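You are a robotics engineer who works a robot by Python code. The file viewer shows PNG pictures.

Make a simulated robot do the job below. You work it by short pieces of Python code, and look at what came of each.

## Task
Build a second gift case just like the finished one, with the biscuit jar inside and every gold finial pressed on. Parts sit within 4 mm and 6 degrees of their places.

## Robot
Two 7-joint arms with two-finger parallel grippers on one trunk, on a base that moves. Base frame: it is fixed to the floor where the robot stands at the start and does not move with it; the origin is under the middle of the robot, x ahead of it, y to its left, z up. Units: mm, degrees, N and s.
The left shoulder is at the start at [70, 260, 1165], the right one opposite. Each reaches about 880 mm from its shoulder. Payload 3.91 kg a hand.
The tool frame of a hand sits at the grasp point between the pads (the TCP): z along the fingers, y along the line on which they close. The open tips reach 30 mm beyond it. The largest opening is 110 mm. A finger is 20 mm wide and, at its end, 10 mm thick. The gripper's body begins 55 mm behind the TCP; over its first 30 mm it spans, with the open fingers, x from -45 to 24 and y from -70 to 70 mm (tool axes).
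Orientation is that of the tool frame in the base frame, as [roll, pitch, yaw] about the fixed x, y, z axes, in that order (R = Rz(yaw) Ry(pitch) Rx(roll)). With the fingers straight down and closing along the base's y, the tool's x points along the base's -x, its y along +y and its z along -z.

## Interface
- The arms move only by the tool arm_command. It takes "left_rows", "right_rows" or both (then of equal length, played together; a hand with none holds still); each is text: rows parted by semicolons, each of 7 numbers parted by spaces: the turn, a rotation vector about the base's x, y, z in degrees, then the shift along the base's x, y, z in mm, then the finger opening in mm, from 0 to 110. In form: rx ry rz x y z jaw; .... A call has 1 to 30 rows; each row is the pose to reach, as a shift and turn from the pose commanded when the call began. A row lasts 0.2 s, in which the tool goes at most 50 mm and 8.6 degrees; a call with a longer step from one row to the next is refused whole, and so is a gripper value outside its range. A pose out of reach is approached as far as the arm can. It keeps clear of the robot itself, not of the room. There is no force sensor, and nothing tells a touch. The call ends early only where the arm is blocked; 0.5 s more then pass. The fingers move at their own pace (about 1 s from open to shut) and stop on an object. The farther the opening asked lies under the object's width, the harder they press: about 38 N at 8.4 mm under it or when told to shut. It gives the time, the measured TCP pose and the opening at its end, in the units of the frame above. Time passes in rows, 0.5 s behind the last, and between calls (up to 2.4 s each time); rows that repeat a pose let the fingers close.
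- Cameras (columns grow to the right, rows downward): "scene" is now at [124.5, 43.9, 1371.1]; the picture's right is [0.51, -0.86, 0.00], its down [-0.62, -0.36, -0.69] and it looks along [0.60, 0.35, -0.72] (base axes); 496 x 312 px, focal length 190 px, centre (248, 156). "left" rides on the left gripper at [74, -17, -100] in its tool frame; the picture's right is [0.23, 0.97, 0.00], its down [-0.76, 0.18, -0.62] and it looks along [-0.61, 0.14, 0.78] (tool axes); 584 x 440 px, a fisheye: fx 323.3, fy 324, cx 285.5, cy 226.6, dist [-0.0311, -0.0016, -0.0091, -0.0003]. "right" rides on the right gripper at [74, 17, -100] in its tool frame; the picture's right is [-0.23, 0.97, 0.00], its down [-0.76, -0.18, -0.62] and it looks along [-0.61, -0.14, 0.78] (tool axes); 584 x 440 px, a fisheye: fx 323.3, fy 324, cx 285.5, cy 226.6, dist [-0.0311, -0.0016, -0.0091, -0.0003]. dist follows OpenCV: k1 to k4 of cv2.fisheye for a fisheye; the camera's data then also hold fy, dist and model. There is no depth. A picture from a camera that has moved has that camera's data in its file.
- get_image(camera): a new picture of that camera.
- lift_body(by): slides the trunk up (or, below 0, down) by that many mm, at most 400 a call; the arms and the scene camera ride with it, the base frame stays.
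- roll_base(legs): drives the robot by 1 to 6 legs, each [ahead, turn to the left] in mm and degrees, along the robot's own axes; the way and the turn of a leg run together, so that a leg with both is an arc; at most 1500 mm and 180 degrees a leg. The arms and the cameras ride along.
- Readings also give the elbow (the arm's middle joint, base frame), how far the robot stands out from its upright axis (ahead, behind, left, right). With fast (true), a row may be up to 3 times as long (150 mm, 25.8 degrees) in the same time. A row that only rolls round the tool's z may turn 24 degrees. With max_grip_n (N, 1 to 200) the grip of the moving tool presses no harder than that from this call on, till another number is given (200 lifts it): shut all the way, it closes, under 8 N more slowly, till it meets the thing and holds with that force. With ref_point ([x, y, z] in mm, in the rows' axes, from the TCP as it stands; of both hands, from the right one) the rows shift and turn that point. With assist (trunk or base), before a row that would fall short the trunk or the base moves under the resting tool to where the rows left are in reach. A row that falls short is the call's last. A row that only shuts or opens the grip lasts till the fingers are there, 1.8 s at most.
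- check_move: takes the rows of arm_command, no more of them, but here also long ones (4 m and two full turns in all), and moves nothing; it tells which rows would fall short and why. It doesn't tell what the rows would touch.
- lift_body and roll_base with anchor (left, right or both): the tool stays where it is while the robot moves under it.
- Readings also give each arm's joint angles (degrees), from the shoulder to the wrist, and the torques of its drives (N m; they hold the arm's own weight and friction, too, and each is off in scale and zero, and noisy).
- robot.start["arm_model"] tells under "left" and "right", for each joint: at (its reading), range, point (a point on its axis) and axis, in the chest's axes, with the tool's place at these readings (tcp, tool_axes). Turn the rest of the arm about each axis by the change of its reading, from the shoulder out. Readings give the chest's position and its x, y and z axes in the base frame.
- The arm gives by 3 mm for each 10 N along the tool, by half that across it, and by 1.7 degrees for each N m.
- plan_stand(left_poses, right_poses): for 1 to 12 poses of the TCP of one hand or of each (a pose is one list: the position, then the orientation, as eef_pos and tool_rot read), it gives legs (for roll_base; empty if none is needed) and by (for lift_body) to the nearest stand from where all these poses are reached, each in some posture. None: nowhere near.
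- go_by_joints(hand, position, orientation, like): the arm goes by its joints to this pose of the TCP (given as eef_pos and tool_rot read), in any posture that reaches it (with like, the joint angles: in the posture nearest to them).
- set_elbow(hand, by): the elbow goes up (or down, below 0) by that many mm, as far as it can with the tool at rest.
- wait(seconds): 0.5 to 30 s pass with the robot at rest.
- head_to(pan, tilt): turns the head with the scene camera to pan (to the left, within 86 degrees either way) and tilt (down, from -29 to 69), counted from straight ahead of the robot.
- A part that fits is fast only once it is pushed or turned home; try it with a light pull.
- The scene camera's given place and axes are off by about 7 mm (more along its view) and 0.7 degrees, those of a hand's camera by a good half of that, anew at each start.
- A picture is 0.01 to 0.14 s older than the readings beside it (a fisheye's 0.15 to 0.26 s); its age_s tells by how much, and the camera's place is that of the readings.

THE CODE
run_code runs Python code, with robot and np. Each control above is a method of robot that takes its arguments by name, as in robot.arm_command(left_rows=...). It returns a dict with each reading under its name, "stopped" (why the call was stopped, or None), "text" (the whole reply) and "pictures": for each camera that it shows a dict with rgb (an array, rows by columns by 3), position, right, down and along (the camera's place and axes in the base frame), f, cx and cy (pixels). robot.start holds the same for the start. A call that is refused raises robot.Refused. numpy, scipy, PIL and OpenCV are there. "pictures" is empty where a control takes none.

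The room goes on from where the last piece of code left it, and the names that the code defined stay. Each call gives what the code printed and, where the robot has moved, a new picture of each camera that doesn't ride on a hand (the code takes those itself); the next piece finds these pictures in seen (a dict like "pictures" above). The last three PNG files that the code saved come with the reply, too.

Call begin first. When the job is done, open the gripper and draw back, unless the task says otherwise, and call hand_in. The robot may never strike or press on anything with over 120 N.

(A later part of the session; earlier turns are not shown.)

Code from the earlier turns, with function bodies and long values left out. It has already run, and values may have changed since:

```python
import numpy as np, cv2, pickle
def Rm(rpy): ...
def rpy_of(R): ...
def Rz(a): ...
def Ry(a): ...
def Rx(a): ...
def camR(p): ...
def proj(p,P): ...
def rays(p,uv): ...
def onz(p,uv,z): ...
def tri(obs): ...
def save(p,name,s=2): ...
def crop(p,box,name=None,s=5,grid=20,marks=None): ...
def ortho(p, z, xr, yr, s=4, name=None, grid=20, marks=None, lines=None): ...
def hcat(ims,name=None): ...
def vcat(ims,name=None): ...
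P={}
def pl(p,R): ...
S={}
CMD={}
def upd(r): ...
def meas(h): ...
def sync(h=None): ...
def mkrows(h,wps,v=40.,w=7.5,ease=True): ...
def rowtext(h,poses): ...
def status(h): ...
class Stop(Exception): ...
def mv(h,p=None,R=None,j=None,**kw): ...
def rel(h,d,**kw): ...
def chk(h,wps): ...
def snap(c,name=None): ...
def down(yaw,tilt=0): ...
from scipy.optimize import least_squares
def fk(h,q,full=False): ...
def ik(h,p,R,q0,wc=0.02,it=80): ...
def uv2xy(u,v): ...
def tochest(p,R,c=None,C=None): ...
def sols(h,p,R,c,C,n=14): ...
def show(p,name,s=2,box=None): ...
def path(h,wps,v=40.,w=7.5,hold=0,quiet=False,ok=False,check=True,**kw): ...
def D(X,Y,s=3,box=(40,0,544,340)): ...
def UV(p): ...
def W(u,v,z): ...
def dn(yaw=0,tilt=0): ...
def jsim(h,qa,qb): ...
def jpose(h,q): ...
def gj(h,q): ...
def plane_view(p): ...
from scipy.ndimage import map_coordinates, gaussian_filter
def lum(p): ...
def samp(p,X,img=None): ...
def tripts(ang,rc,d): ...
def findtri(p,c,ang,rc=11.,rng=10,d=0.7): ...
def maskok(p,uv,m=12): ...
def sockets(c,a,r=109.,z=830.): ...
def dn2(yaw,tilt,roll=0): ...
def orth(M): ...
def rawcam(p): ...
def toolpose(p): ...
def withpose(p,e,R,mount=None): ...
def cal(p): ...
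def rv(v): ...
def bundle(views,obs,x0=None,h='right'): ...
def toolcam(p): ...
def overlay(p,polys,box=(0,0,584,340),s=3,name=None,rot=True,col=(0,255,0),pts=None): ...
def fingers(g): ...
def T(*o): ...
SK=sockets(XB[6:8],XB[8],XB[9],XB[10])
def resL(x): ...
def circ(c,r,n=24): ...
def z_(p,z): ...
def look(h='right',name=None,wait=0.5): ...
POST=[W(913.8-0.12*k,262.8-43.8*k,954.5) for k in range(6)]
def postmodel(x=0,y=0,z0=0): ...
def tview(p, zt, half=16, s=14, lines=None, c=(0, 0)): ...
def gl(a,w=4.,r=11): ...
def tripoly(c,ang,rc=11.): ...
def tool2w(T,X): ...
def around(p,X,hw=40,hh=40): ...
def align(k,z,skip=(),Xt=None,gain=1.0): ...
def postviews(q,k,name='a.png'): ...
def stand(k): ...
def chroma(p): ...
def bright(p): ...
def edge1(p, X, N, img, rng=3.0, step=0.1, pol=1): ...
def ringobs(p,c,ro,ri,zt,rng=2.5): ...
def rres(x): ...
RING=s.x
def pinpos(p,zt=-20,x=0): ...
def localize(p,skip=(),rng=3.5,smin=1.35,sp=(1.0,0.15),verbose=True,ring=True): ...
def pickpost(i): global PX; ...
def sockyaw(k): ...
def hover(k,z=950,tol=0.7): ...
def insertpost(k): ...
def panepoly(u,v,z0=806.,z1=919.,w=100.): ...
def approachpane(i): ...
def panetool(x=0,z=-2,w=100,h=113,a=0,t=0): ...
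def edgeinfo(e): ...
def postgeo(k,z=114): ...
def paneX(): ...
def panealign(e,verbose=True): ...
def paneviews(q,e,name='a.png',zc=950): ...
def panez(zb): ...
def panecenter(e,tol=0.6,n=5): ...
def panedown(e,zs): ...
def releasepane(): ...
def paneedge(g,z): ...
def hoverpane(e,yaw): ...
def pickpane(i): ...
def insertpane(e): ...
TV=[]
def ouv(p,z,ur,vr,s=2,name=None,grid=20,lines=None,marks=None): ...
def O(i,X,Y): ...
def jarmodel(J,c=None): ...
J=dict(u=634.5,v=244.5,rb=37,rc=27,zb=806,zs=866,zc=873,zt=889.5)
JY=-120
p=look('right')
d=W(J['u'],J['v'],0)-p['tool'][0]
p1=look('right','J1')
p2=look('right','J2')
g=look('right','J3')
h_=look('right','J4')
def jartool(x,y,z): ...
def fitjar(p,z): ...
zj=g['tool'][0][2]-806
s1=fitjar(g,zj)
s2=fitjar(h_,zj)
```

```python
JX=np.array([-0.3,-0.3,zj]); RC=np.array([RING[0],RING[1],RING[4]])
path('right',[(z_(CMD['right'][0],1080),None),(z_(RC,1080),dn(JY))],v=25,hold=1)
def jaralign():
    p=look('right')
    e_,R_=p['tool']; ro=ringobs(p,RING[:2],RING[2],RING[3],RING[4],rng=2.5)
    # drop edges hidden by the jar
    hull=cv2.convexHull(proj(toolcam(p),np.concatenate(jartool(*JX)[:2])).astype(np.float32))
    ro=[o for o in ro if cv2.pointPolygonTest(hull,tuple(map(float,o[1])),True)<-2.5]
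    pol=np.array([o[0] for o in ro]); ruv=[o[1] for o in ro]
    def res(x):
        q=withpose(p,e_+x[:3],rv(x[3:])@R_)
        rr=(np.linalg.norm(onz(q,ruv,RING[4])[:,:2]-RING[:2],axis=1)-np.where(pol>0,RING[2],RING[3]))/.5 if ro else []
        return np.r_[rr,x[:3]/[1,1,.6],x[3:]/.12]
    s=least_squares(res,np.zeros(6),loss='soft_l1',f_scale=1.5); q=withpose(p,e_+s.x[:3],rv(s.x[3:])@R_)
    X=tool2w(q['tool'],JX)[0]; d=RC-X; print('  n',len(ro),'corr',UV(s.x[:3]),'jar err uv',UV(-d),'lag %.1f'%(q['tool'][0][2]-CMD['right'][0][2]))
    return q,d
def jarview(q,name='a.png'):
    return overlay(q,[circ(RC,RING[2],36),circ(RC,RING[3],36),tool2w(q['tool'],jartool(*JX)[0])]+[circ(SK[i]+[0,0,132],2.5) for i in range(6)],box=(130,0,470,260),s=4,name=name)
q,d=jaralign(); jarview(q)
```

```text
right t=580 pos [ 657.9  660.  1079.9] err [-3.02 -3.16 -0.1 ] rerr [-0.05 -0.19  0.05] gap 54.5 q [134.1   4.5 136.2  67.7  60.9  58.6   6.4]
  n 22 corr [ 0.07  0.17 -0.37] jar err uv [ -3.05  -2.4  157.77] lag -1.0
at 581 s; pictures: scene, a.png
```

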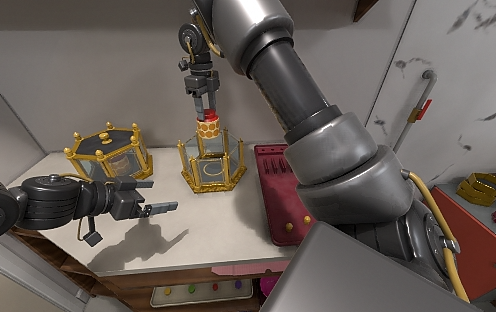

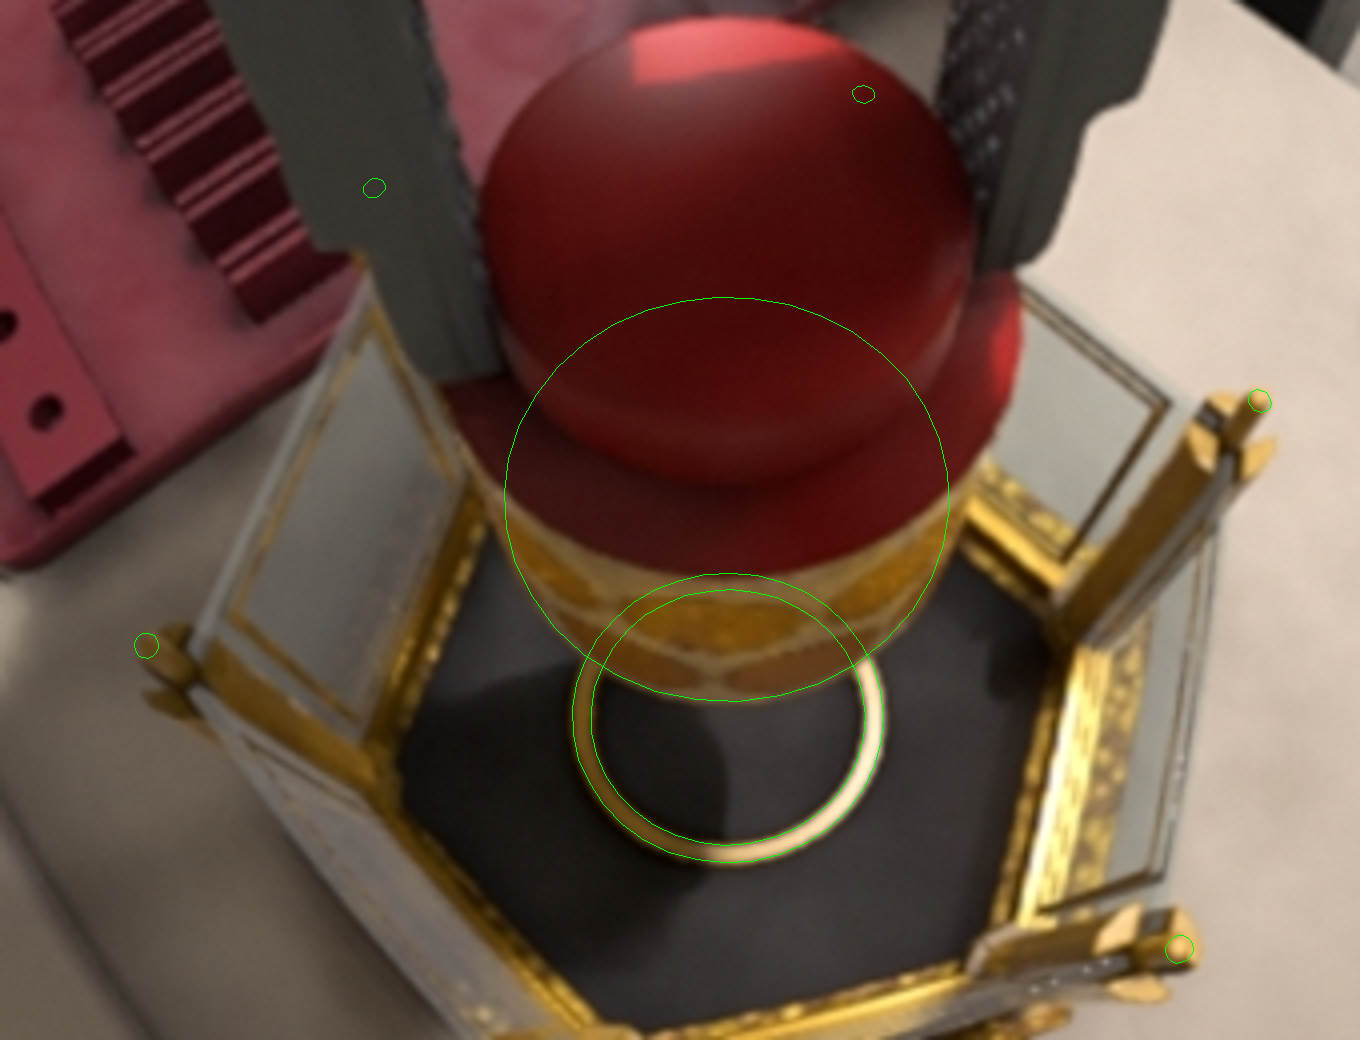

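```python
mv('right',z_(CMD['right'][0]+d*.6,975),v=15,hold=1); q,d=jaralign()
mv('right',z_(CMD['right'][0]+d*.6,940),v=8,hold=1); q,d=jaralign()
mv('right',z_(CMD['right'][0]+d*.6,927),v=4,hold=1)
for it in range(5):
    q,d=jaralign()
    if np.hypot(d[0],d[1])<.55: break
    rel('right',[d[0]*.65,d[1]*.65,0],hold=1,quiet=True)
overlay(q,[circ(RC,RING[2],36),circ(RC,RING[3],36)],box=(210,50,370,170),s=8,name='a.png')
l=look('left',wait=0); show(l,'b.png',s=5,box=(160,80,440,320))
```

```text
right t=583 pos [660.4 665.  975.2] err [-1.94 -0.01  0.2 ] rerr [-0.05 -0.19  0.05] gap 54.5 q [124.1   0.5 131.2  75.3  57.6  43.   -0.3]
  n 18 corr [-0.63 -0.34  0.04] jar err uv [-0.46  0.28 53.74] lag -0.0
right t=584 pos [661.5 664.5 938.9] err [-1.14 -0.41 -1.1 ] rerr [-0.15 -0.17  0.05] gap 54.5 q [120.5  -0.1 130.8  76.6  56.3  38.7  -1.7]
  n 19 corr [-0.08 -0.52  0.05] jar err uv [-0.23 -0.14 18.12] lag -0.6
right t=586 pos [661.6 664.4 926.5] err [-1.15 -0.63 -0.5 ] rerr [-0.15 -0.17  0.05] gap 54.5 q [119.2  -0.2 130.7  77.1  55.8  37.1  -2.2]
  n 18 corr [-0.9  -0.47  0.1 ] jar err uv [-0.69 -0.7   5.61] lag -0.2
  n 17 corr [-0.83 -0.49  0.14] jar err uv [-0.62 -0.7   5.7 ] lag -0.1
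  n 10 corr [-0.58 -0.19  0.22] jar err uv [ 0.9  -0.63  5.64] lag -0.1
  n 6 corr [-0.13  0.55  0.02] jar err uv [0.23 0.86 5.07] lag -0.7
  n 6 corr [-0.23  0.5  -0.  ] jar err uv [0.18 0.7  5.  ] lag -0.8
at 591 s; pictures: scene, a.png, b.png
```

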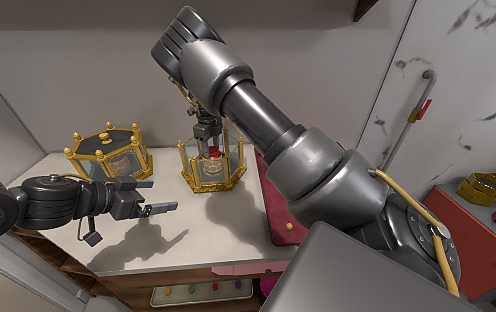

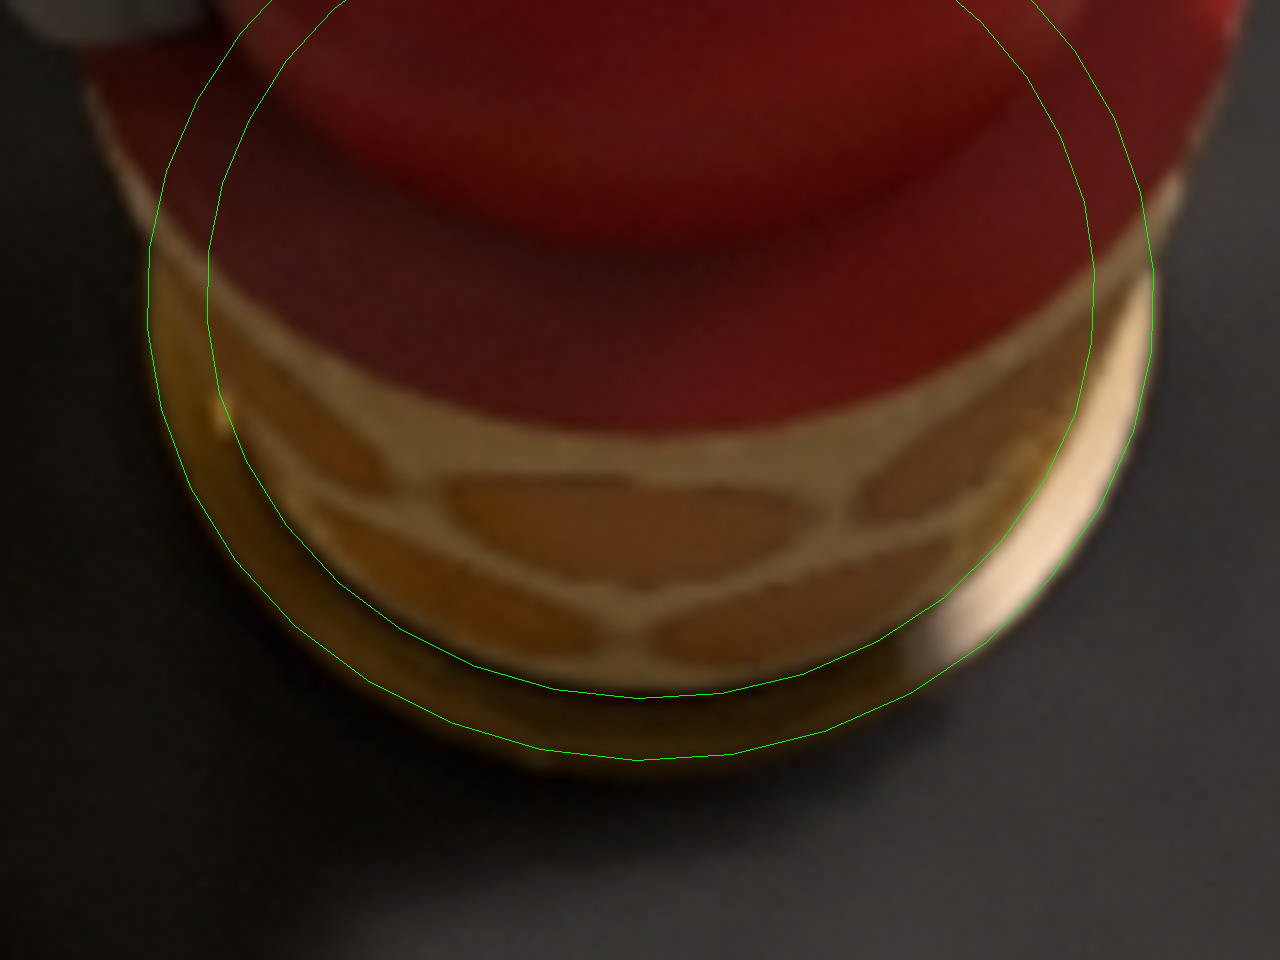

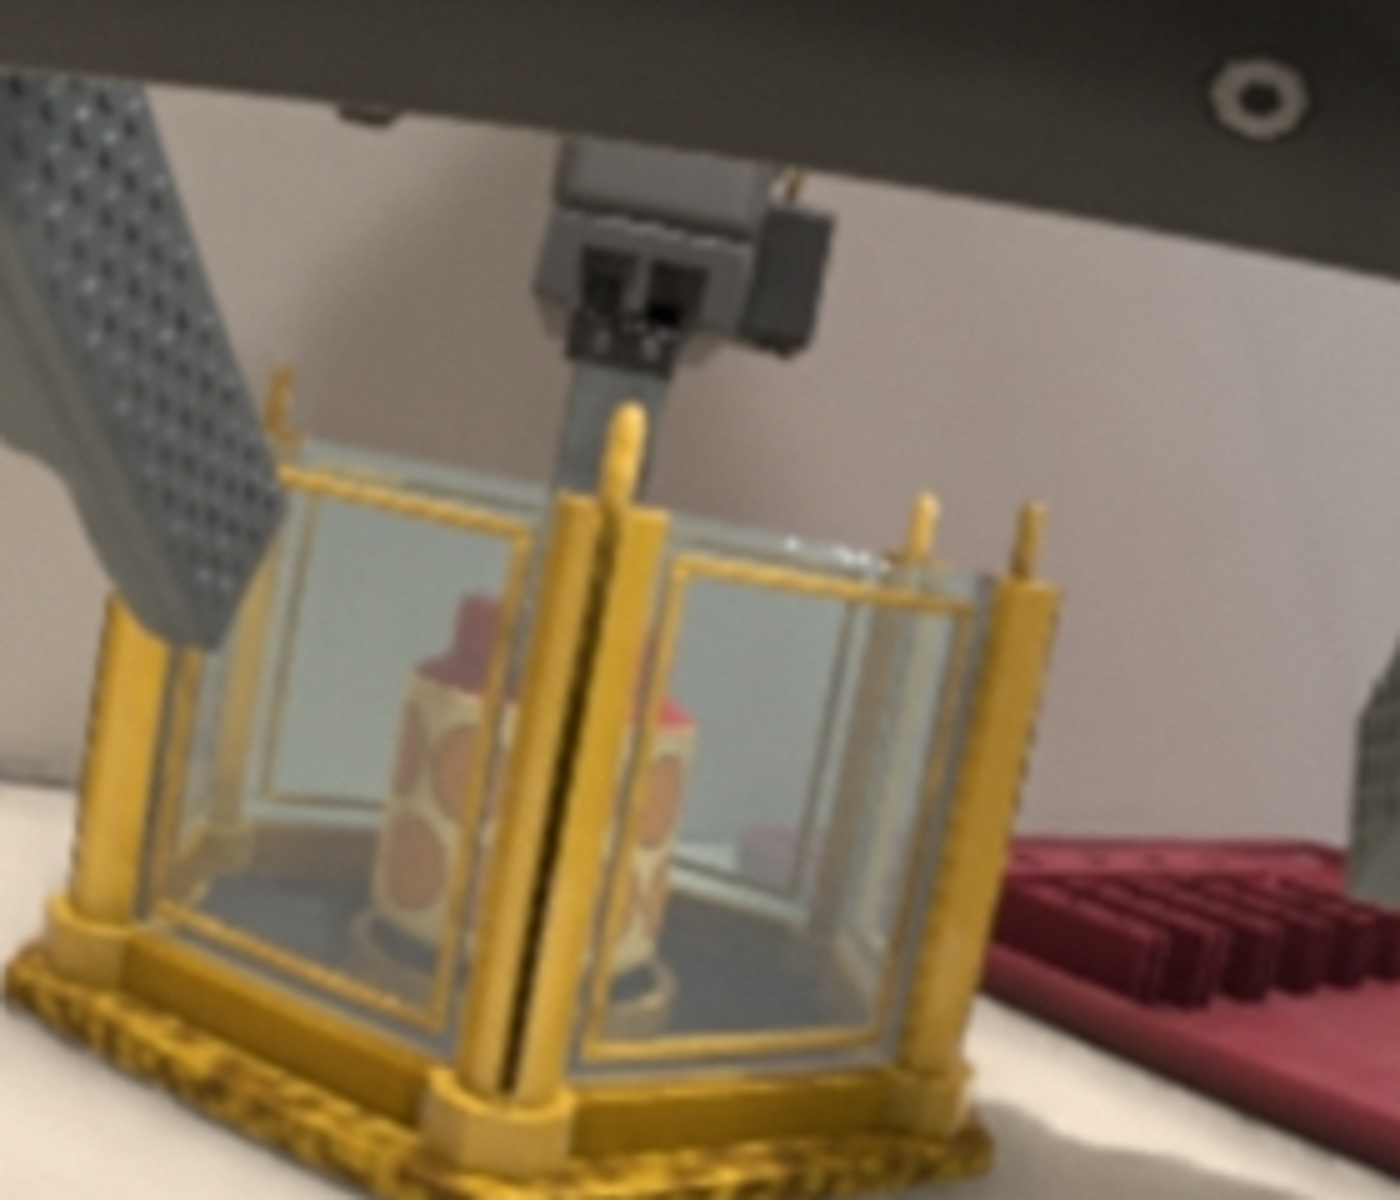

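```python
rel('right',[d[0]*.5,d[1]*.5,0],quiet=True)
for z in (921,917,914,911.5):
    mv('right',z_(CMD['right'][0],z),v=2,hold=1); q,d=jaralign(); print(S['right_joint torques'])
    if q['tool'][0][2]-z>2.8: break
overlay(q,[circ(RC,RING[2],36),circ(RC,RING[3],36)],box=(210,50,370,170),s=8,name='a.png')
l=look('left',wait=0); show(l,'b.png',s=10,box=(280,90,400,200))
```

```text
right t=592 pos [662.1 663.7 919.8] err [-0.57 -1.27 -1.2 ] rerr [-0.15 -0.17  0.05] gap 54.5 q [118.6  -0.2 130.7  77.2  55.7  36.4  -2.4]
  n 13 corr [-0.67 -0.85  0.32] jar err uv [-0.68 -1.56 -0.87] lag -0.6
[23.85, -4.04, -4.14, -4.23, -0.02, 0.03, 0.06]
right t=594 pos [660.2 663.7 916.9] err [-2.47 -1.27 -0.1 ] rerr [-0.15 -0.17  0.05] gap 54.5 q [118.2  -0.4 130.7  77.4  55.5  35.9  -2.5]
  n 11 corr [-0.3  -1.18  0.08] jar err uv [-1.32 -1.24 -3.97] lag 0.3
[24.22, -4.26, -4.28, -4.21, -0.09, 0.01, 0.02]
right t=595 pos [660.4 663.9 913.2] err [-2.27 -1.07 -0.8 ] rerr [-0.15 -0.17  0.05] gap 54.5 q [118.   -0.5 130.7  77.5  55.4  35.6  -2.4]
  n 7 corr [-0.34  0.02  0.3 ] jar err uv [-1.14  0.15 -7.7 ] lag -0.5
[24.08, -3.18, -4.36, -4.28, -0.08, -0.03, 0.05]
right t=596 pos [660.2 664.1 913.5] err [-2.47 -0.87  2.  ] rerr [-0.05 -0.19  0.05] gap 54.5 q [117.8  -0.4 130.8  77.4  55.4  35.5  -2.4]
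  n 8 corr [-0.96 -0.37  0.27] jar err uv [-1.53  0.19 -8.23] lag 1.5
[21.99, -3.27, -3.75, -4.5, -0.14, -0.14, 0.01]
at 597 s; pictures: scene, a.png, b.png
```

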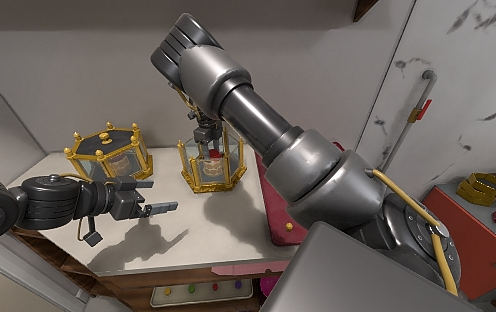

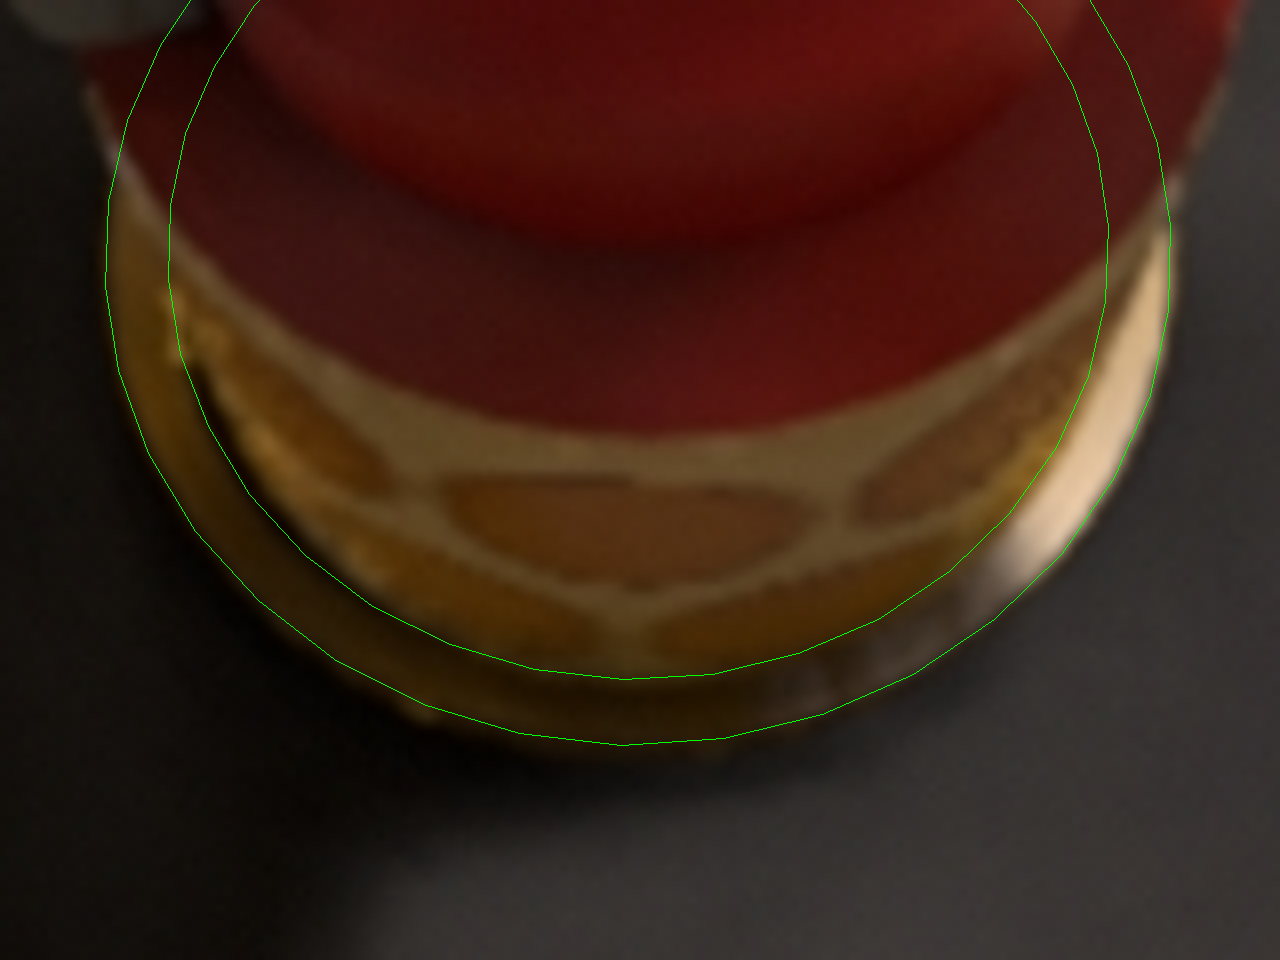

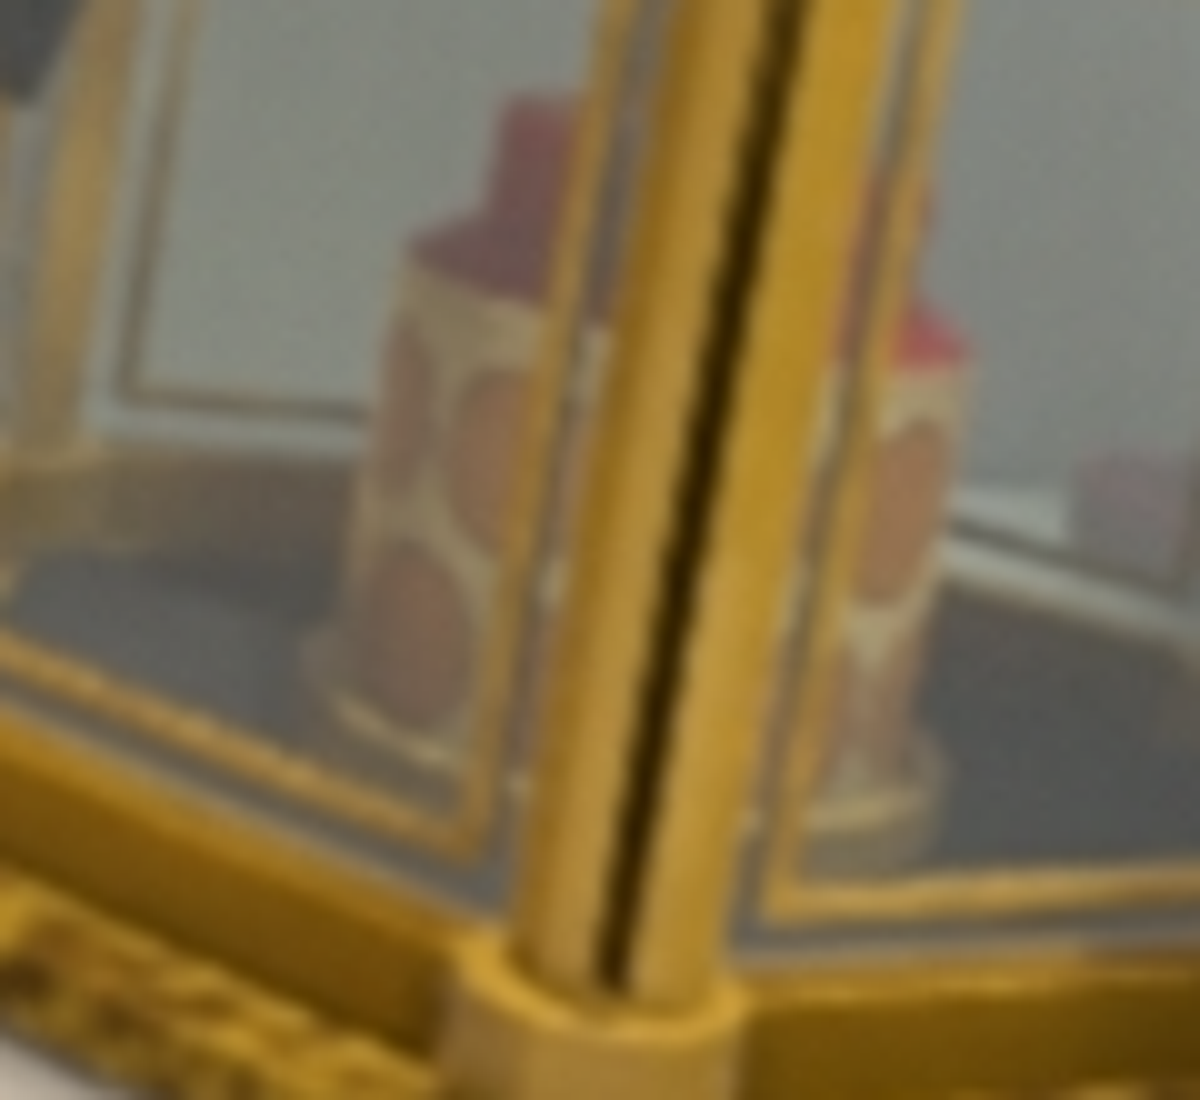

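```python
mv('right',z_(CMD['right'][0],912.5),quiet=True)
mv('right',None,None,j=72,hold=1)
mv('right',z_(CMD['right'][0],1060),v=15,hold=1)
q=look('right','JD')
J2=dict(J,zb=813.4,zs=873.4,zc=880.4,zt=896.9)
overlay(q,jarmodel(J2,RC)[1:]+[circ(RC,RING[2],36)]+[circ(SK[i]+[0,0,132],2.5) for i in range(6)],box=(130,0,470,260),s=4,name='a.png')
```

```text
right t=598 pos [660.5 664.3 913.2] err [-2.17 -0.67  0.7 ] rerr [-0.15 -0.17  0.05] gap 71.9 q [117.8  -0.4 130.8  77.3  55.4  35.6  -2.4]
right t=600 pos [ 662.7  661.5 1059.7] err [ 0.03 -3.47 -0.3 ] rerr [-0.05 -0.19  0.05] gap 71.9 q [131.3   3.9 133.4  67.6  63.2  55.    7. ]
at 601 s; pictures: scene, a.png
```

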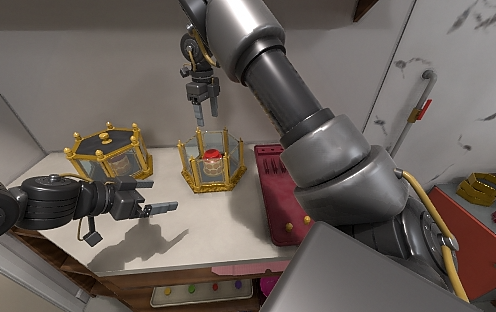

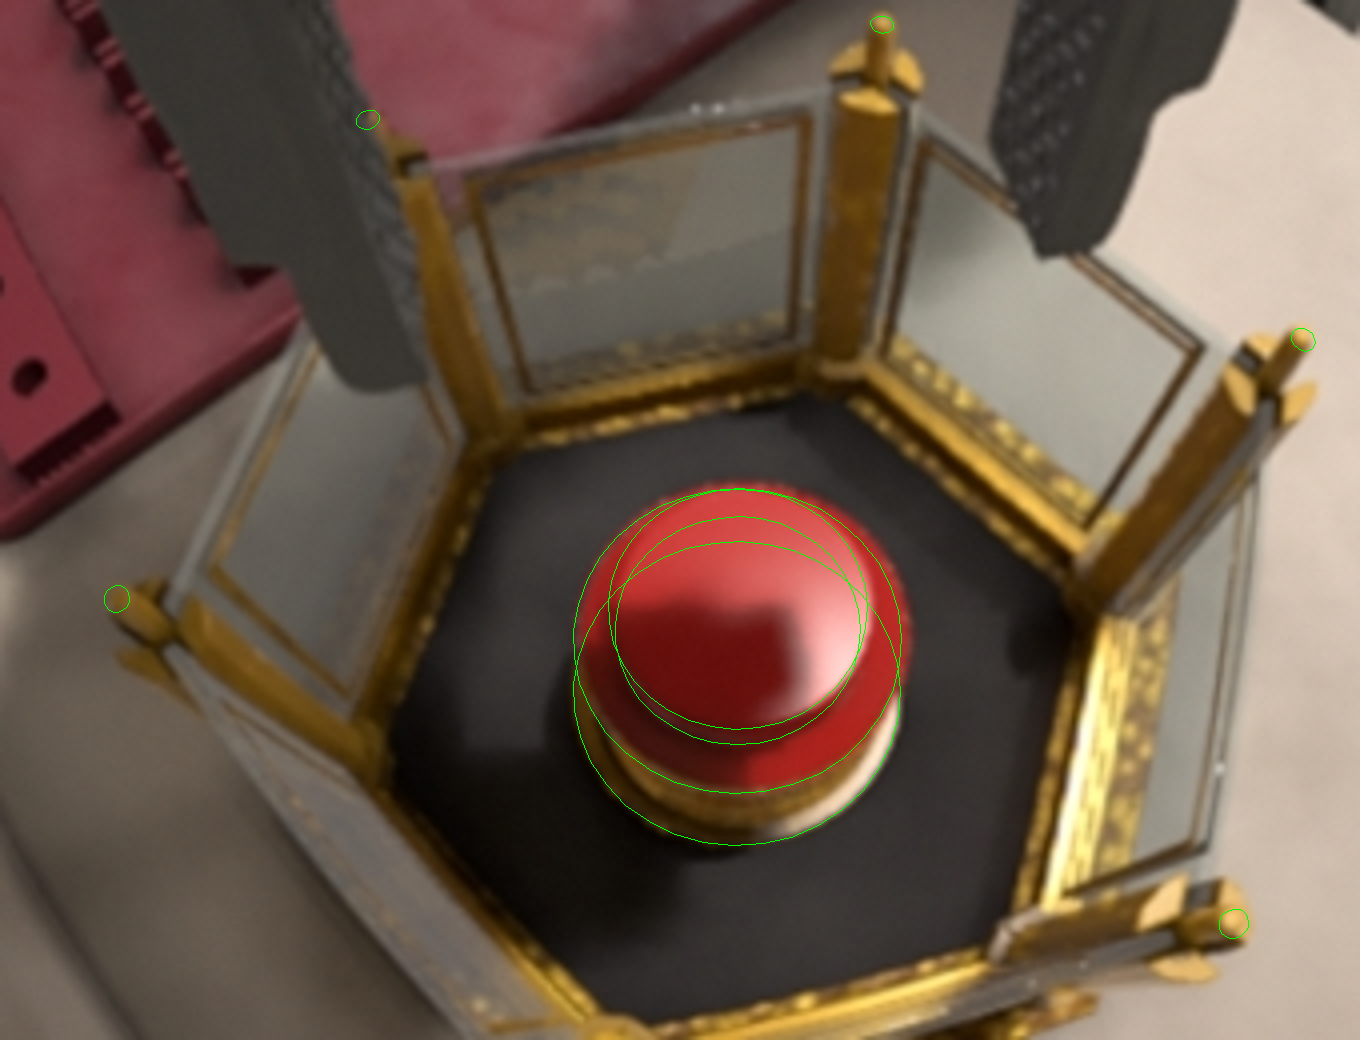

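```python
LID=dict(u=596.6,v=39.8,a=0.45)
LY=-119.55
path('right',[(W(720,300,1050),dn(LY),50),(W(LID['u'],LID['v'],930),dn(LY),50)],hold=1)
p1=look('right','LD1'); d=W(LID['u'],LID['v'],0)-p1['tool'][0]; print(UV(-d))
mv('right',z_(CMD['right'][0]+d*.6,880),v=15,hold=1); p2=look('right','LD2'); print(UV(p2['tool'][0]))
def lidholes(L,z=813.6): return np.array([W(L['u']+109.15*np.cos(np.radians(L['a']+60*k)),L['v']+109.15*np.sin(np.radians(L['a']+60*k)),z) for k in range(6)])
def lidmodel(L): 
    c=W(L['u'],L['v'],0); return [circ(h,4) for h in lidholes(L)]+[circ(z_(c,840),14),circ(z_(c,828),14),circ(z_(c,813.6),15.5)]
overlay(p1,lidmodel(LID),box=(60,0,540,300),s=3,name='a.png'); overlay(p2,lidmodel(LID),box=(40,0,560,330),s=3,name='b.png')
```

```text
right t=605 pos [568.4 180.5 928.2] err [-0.37 -3.94 -1.8 ] rerr [ 0.14 -0.25  0.2 ] gap 49.6 q [133.2  29.3  82.1 130.9  53.9  17.2 -93.6]
[ -2.15  -3.76 928.05]
right t=606 pos [566.2 185.6 881.6] err [-3.27 -1.34  1.6 ] rerr [ 0.04 -0.22  0.1 ] gap 49.6 q [128.4  33.6  89.8 131.2  53.    9.3 -93.1]
[594.09  40.64 881.36]
at 607 s; pictures: scene, a.png, b.png
```

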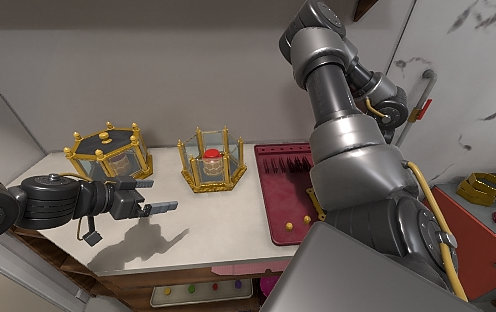

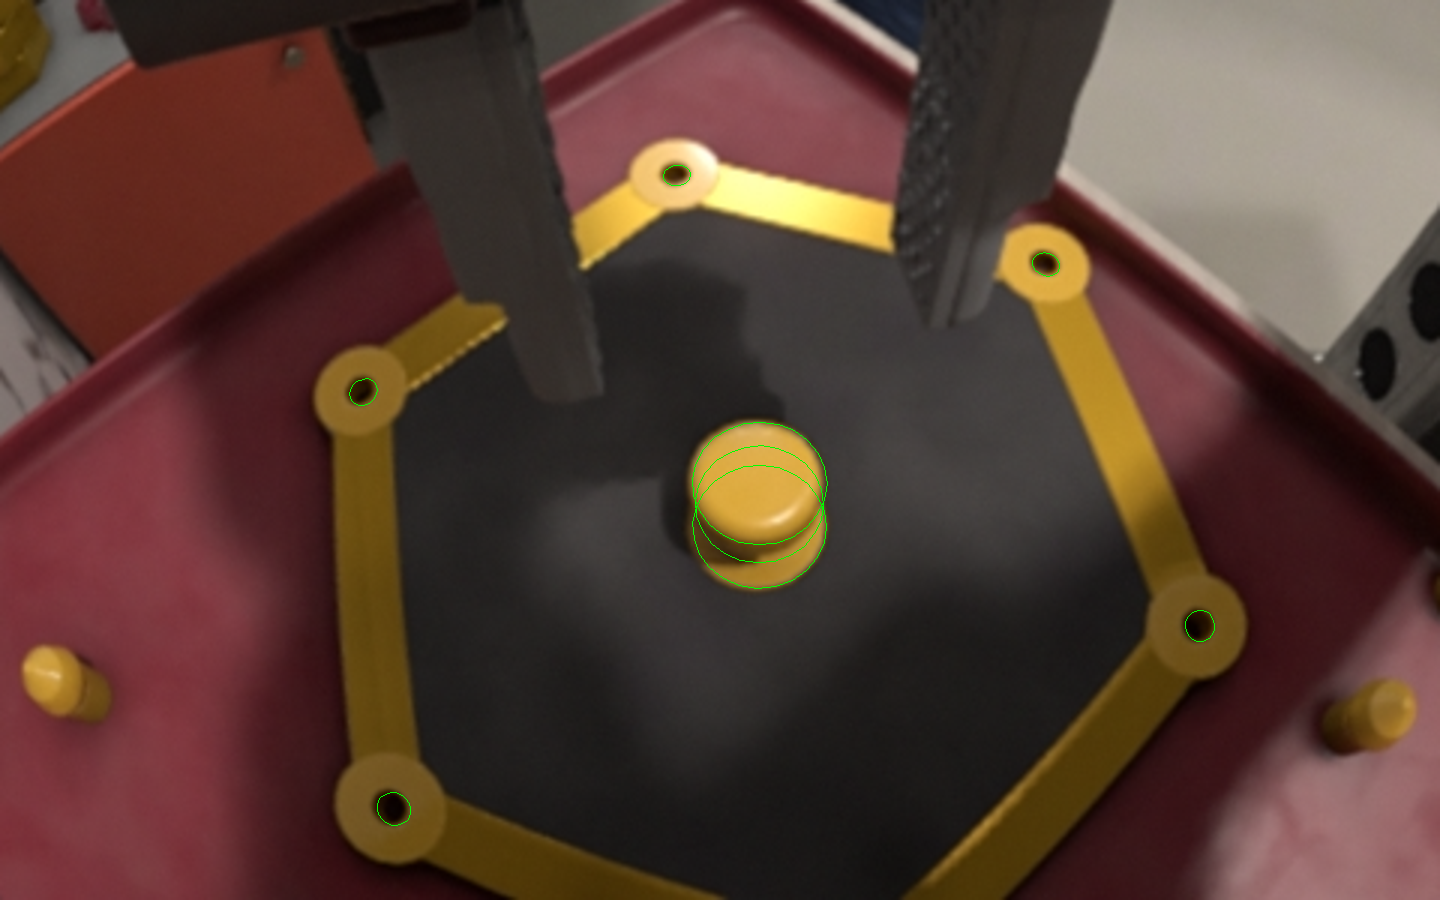

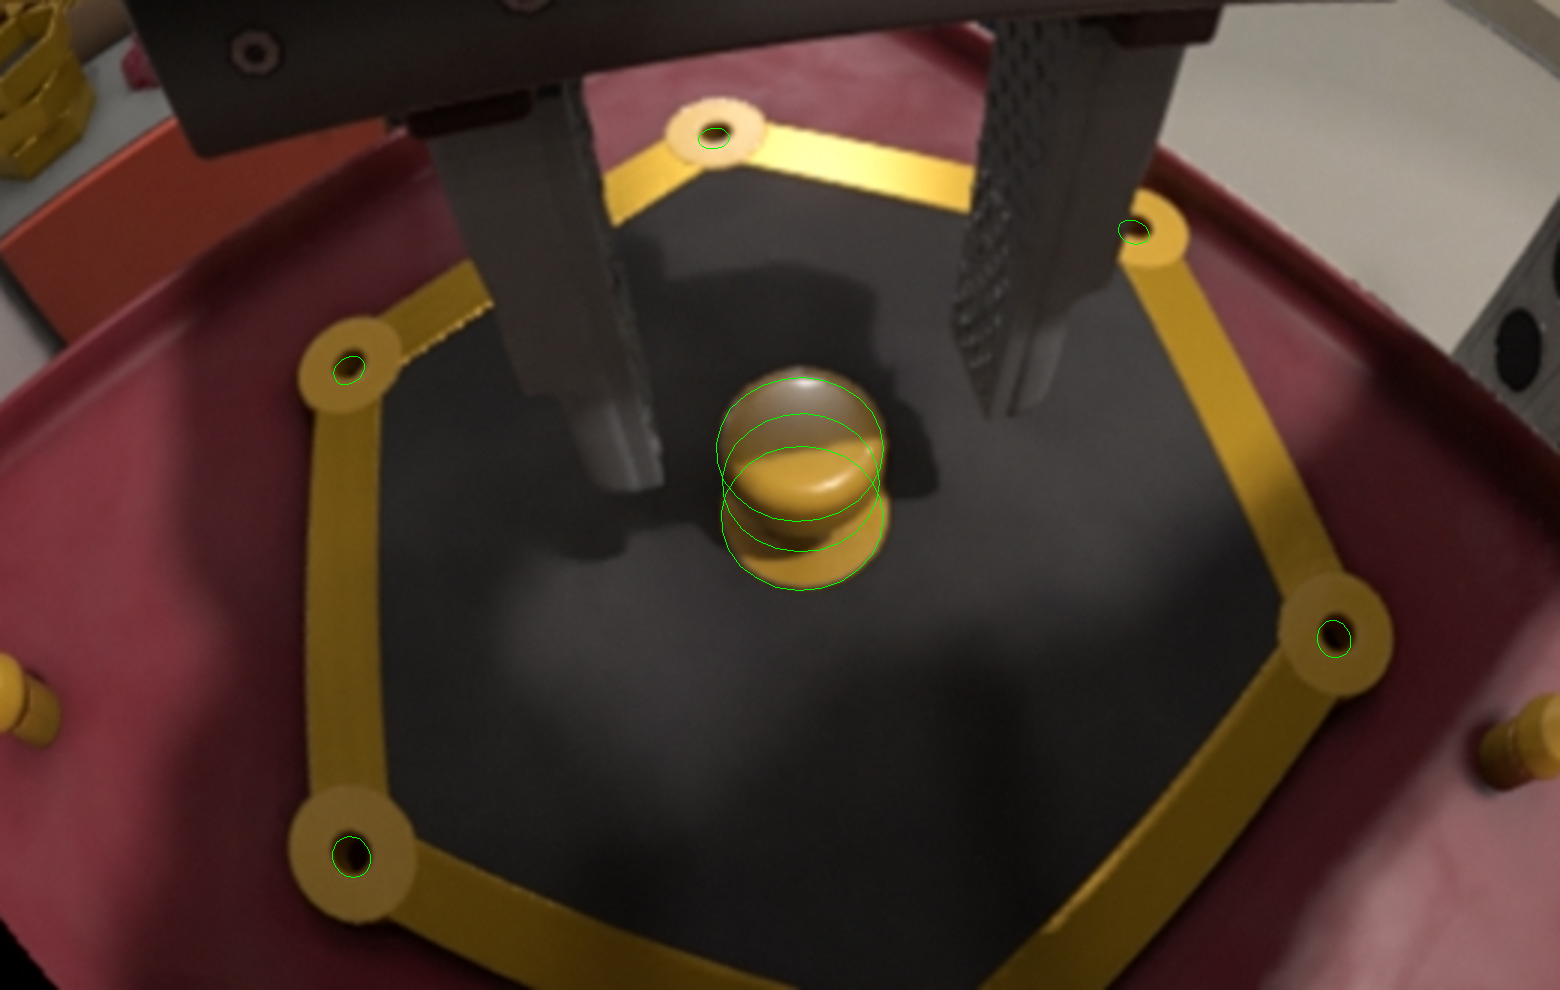

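```python
lib10=r'''
def findcirc(p,c,r=4.,rng=3.,pol=1,img=None,d=0.7):
    a=np.radians(np.arange(0,360,15)); N=np.c_[np.cos(a),np.sin(a),0*a]
    def sc(G):
        D=pol*(samp(p,G[:,None]+N*(r+d),img)-samp(p,G[:,None]+N*(r-d),img)); return np.sqrt(np.maximum(D,0)+.01).mean(1)
    g=np.arange(-rng,rng+.1,.4); G=np.array([[x,y,0] for x in g for y in g])+c; b=G[sc(G).argmax()]
    g=np.arange(-.6,.61,.1); G=np.array([[x,y,0] for x in g for y in g])+b; s=sc(G); return G[s.argmax()],s.max()
HL=np.array([[109.15*np.cos(np.radians(60*k)),109.15*np.sin(np.radians(60*k)),0] for k in range(6)])
def lidintool(p,x0,use=(1,2,4,5),st=0.5,verbose=True):
    # x: shift xyz, rotvec (deg) of the lid's top plane in the tool frame
    q=toolcam(p); x=np.array(x0,float)
    H=lambda x:HL@rv(x[3:]).T+x[:3]
    ob=[]
    for k in use:
        b,s=findcirc(q,H(x)[k],rng=3.5)
        if s>0.45: ob.append((k,proj(q,b)[0],s))
    f=lambda x:np.r_[np.concatenate([(proj(q,H(x)[k])[0]-uv)/.3 for k,uv,s in ob]),x[3:5]/st]
    s=least_squares(f,x,loss='soft_l1',f_scale=2)
    if verbose: print('  lid in tool',s.x,[(k,round(float(s_),2)) for k,_,s_ in ob],'res',(s.fun[:-2]*.3).round(1))
    return s.x
def lidpolys(x): return [circ([0,0,0],r)@rv(x[3:]).T+h for h in HL@rv(x[3:]).T+x[:3] for r in (4,13.5)]
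'''
open('lib10.py','w').write(lib10); exec(lib10)
x=lidintool(p2,[1,2,67.7,0,0,0],use=(1,2,3,5),st=.15)
dw=p2['tool'][1]@np.r_[x[:2],0]
mv('right',z_(CMD['right'][0]+dw*.7,851),v=6,hold=1)
for it in range(4):
    p=look('right'); x=lidintool(p,[0,0,p['tool'][0][2]-813.6,0,0,0],use=(1,2,5),st=.15); print(p['tool'][0][2])
    if np.hypot(*x[:2])<.8: break
    rel('right',p['tool'][1]@np.r_[x[:2],0]*.65,hold=1,quiet=True)
overlay(toolcam(p),lidpolys(x),box=(20,0,580,330),s=3,name='a.png')
```

```text
lid in tool [-0.42  1.59 66.31  0.01 -0.05  0.06] [(1, 0.98), (2, 0.77), (3, 0.74), (5, 0.93)] res [-0.   0.1  0.   0.1  0.1 -0.2 -0.1 -0. ]
right t=608 pos [568.7 183.1 851.4] err [-1.76 -3.26  0.4 ] rerr [ 0.14 -0.25  0.2 ] gap 49.6 q [125.9  36.9  94.9 130.2  51.5   4.8 -92.6]
  lid in tool [ 0.82  0.46 37.41 -0.03 -0.05  0.06] [(1, 1.02), (2, 0.75), (5, 0.93)] res [ 0.   0.  -0.  -0.1 -0.   0. ]
850.6670289354939
  lid in tool [-0.53 -0.16 37.21  0.   -0.01  0.05] [(1, 1.01), (2, 0.76), (5, 0.92)] res [ 0.  -0.  -0.1  0.   0.   0. ]
850.1920687246708
at 610 s; pictures: scene, a.png
```

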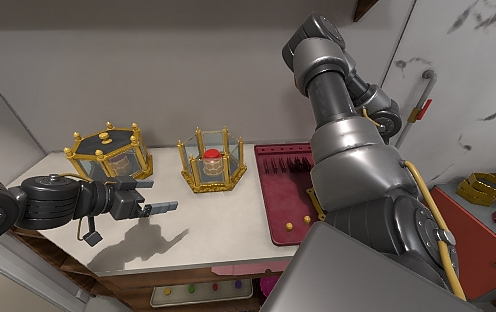

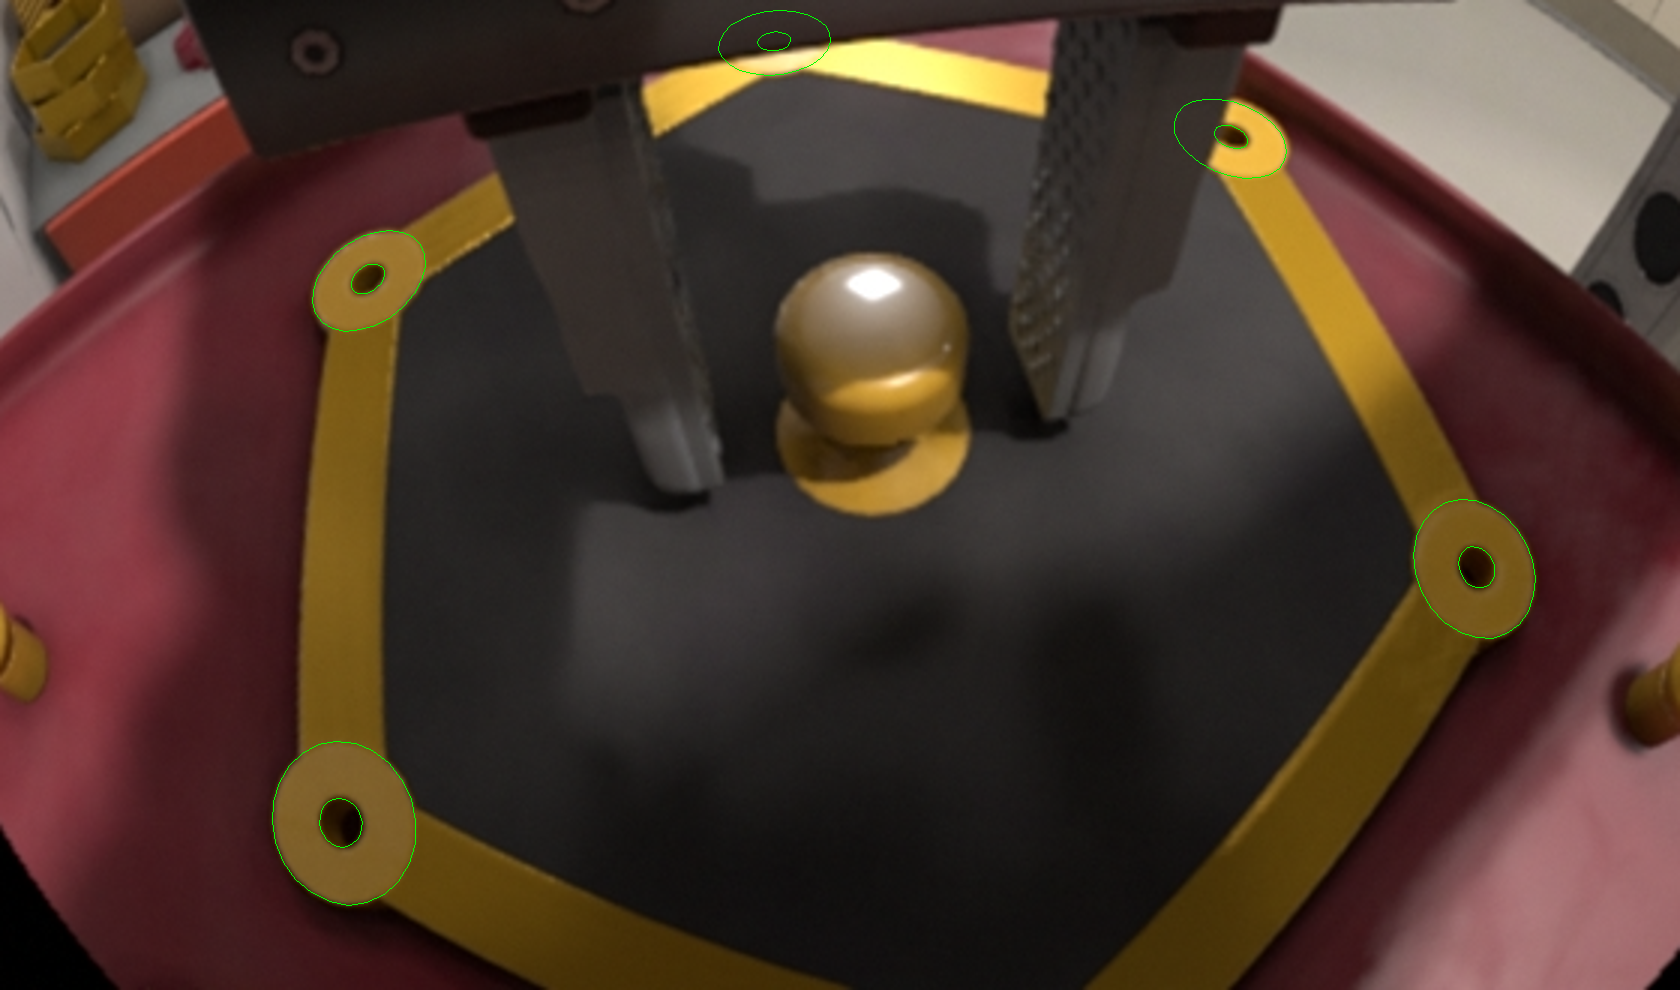

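```python
mv('right',None,None,j=0,hold=2); g=look('right'); x=lidintool(g,x,use=(1,2,4,5),st=1)
rel('right',[0,0,25],v=4,hold=1); h_=look('right','LH'); x=lidintool(h_,x,use=(1,2,4,5),st=2)
overlay(toolcam(h_),lidpolys(x),box=(20,0,580,330),s=3,name='a.png')
# landmarks: holes of the post rack, located in pictures that are tied to the plate
RH=[]
for n in ('OV1','OV2'):
    q=localize(cal(P[n])); row=[]
    for i in range(4):
        b,s=findcirc(q,z_(POST[i],821),r=6.6,rng=3); row.append(UV(b)); print(n,i,UV(b),round(float(s),2))
```

```text
right t=611 pos [569.8 184.3 849.9] err [-1.09 -2.5  -1.1 ] rerr [ 0.04 -0.22  0.2 ] gap 26.7 q [125.8  36.8  95.1 130.   51.5   4.9 -92.3]
  lid in tool [-0.53 -0.16 36.89  0.12 -0.22  0.1 ] [(1, 1.0), (2, 0.76), (4, 0.83), (5, 0.92)] res [ 0.  -0.  -0.1  0.   0.1  0.  -0.  -0. ]
right t=613 pos [570.3 186.2 876. ] err [-0.59 -0.6  -0.  ] rerr [ 0.04 -0.22  0.2 ] gap 26.7 q [128.2  34.   90.7 130.9  52.6   8.6 -92.7]
  lid in tool [-0.6  -0.13 36.92  0.16 -0.25  0.14] [(1, 0.87), (2, 0.77), (4, 0.81), (5, 0.83)] res [-0.  -0.  -0.1  0.1  0.2  0.  -0.1 -0.1]
  loc [] ring 36 corr [-0.09 -0.78 -0.73] [-0.09  0.01 -0.01] medres 0.12
OV1 0 [914.34 264.11 821.  ] 0.53
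OV1 1 [914.05 220.04 821.  ] 0.52
OV1 2 [914.   176.53 821.  ] 0.47
OV1 3 [913.47 132.73 821.  ] 0.47
  loc [] ring 37 corr [-0.41  0.06 -0.1 ] [-0.01  0.03  0.  ] medres 0.24
OV2 0 [914.39 264.3  821.  ] 0.56
OV2 1 [914.14 220.43 821.  ] 0.54
OV2 2 [913.78 176.49 821.  ] 0.51
OV2 3 [913.54 132.61 821.  ] 0.49
at 614 s; pictures: scene, a.png
```

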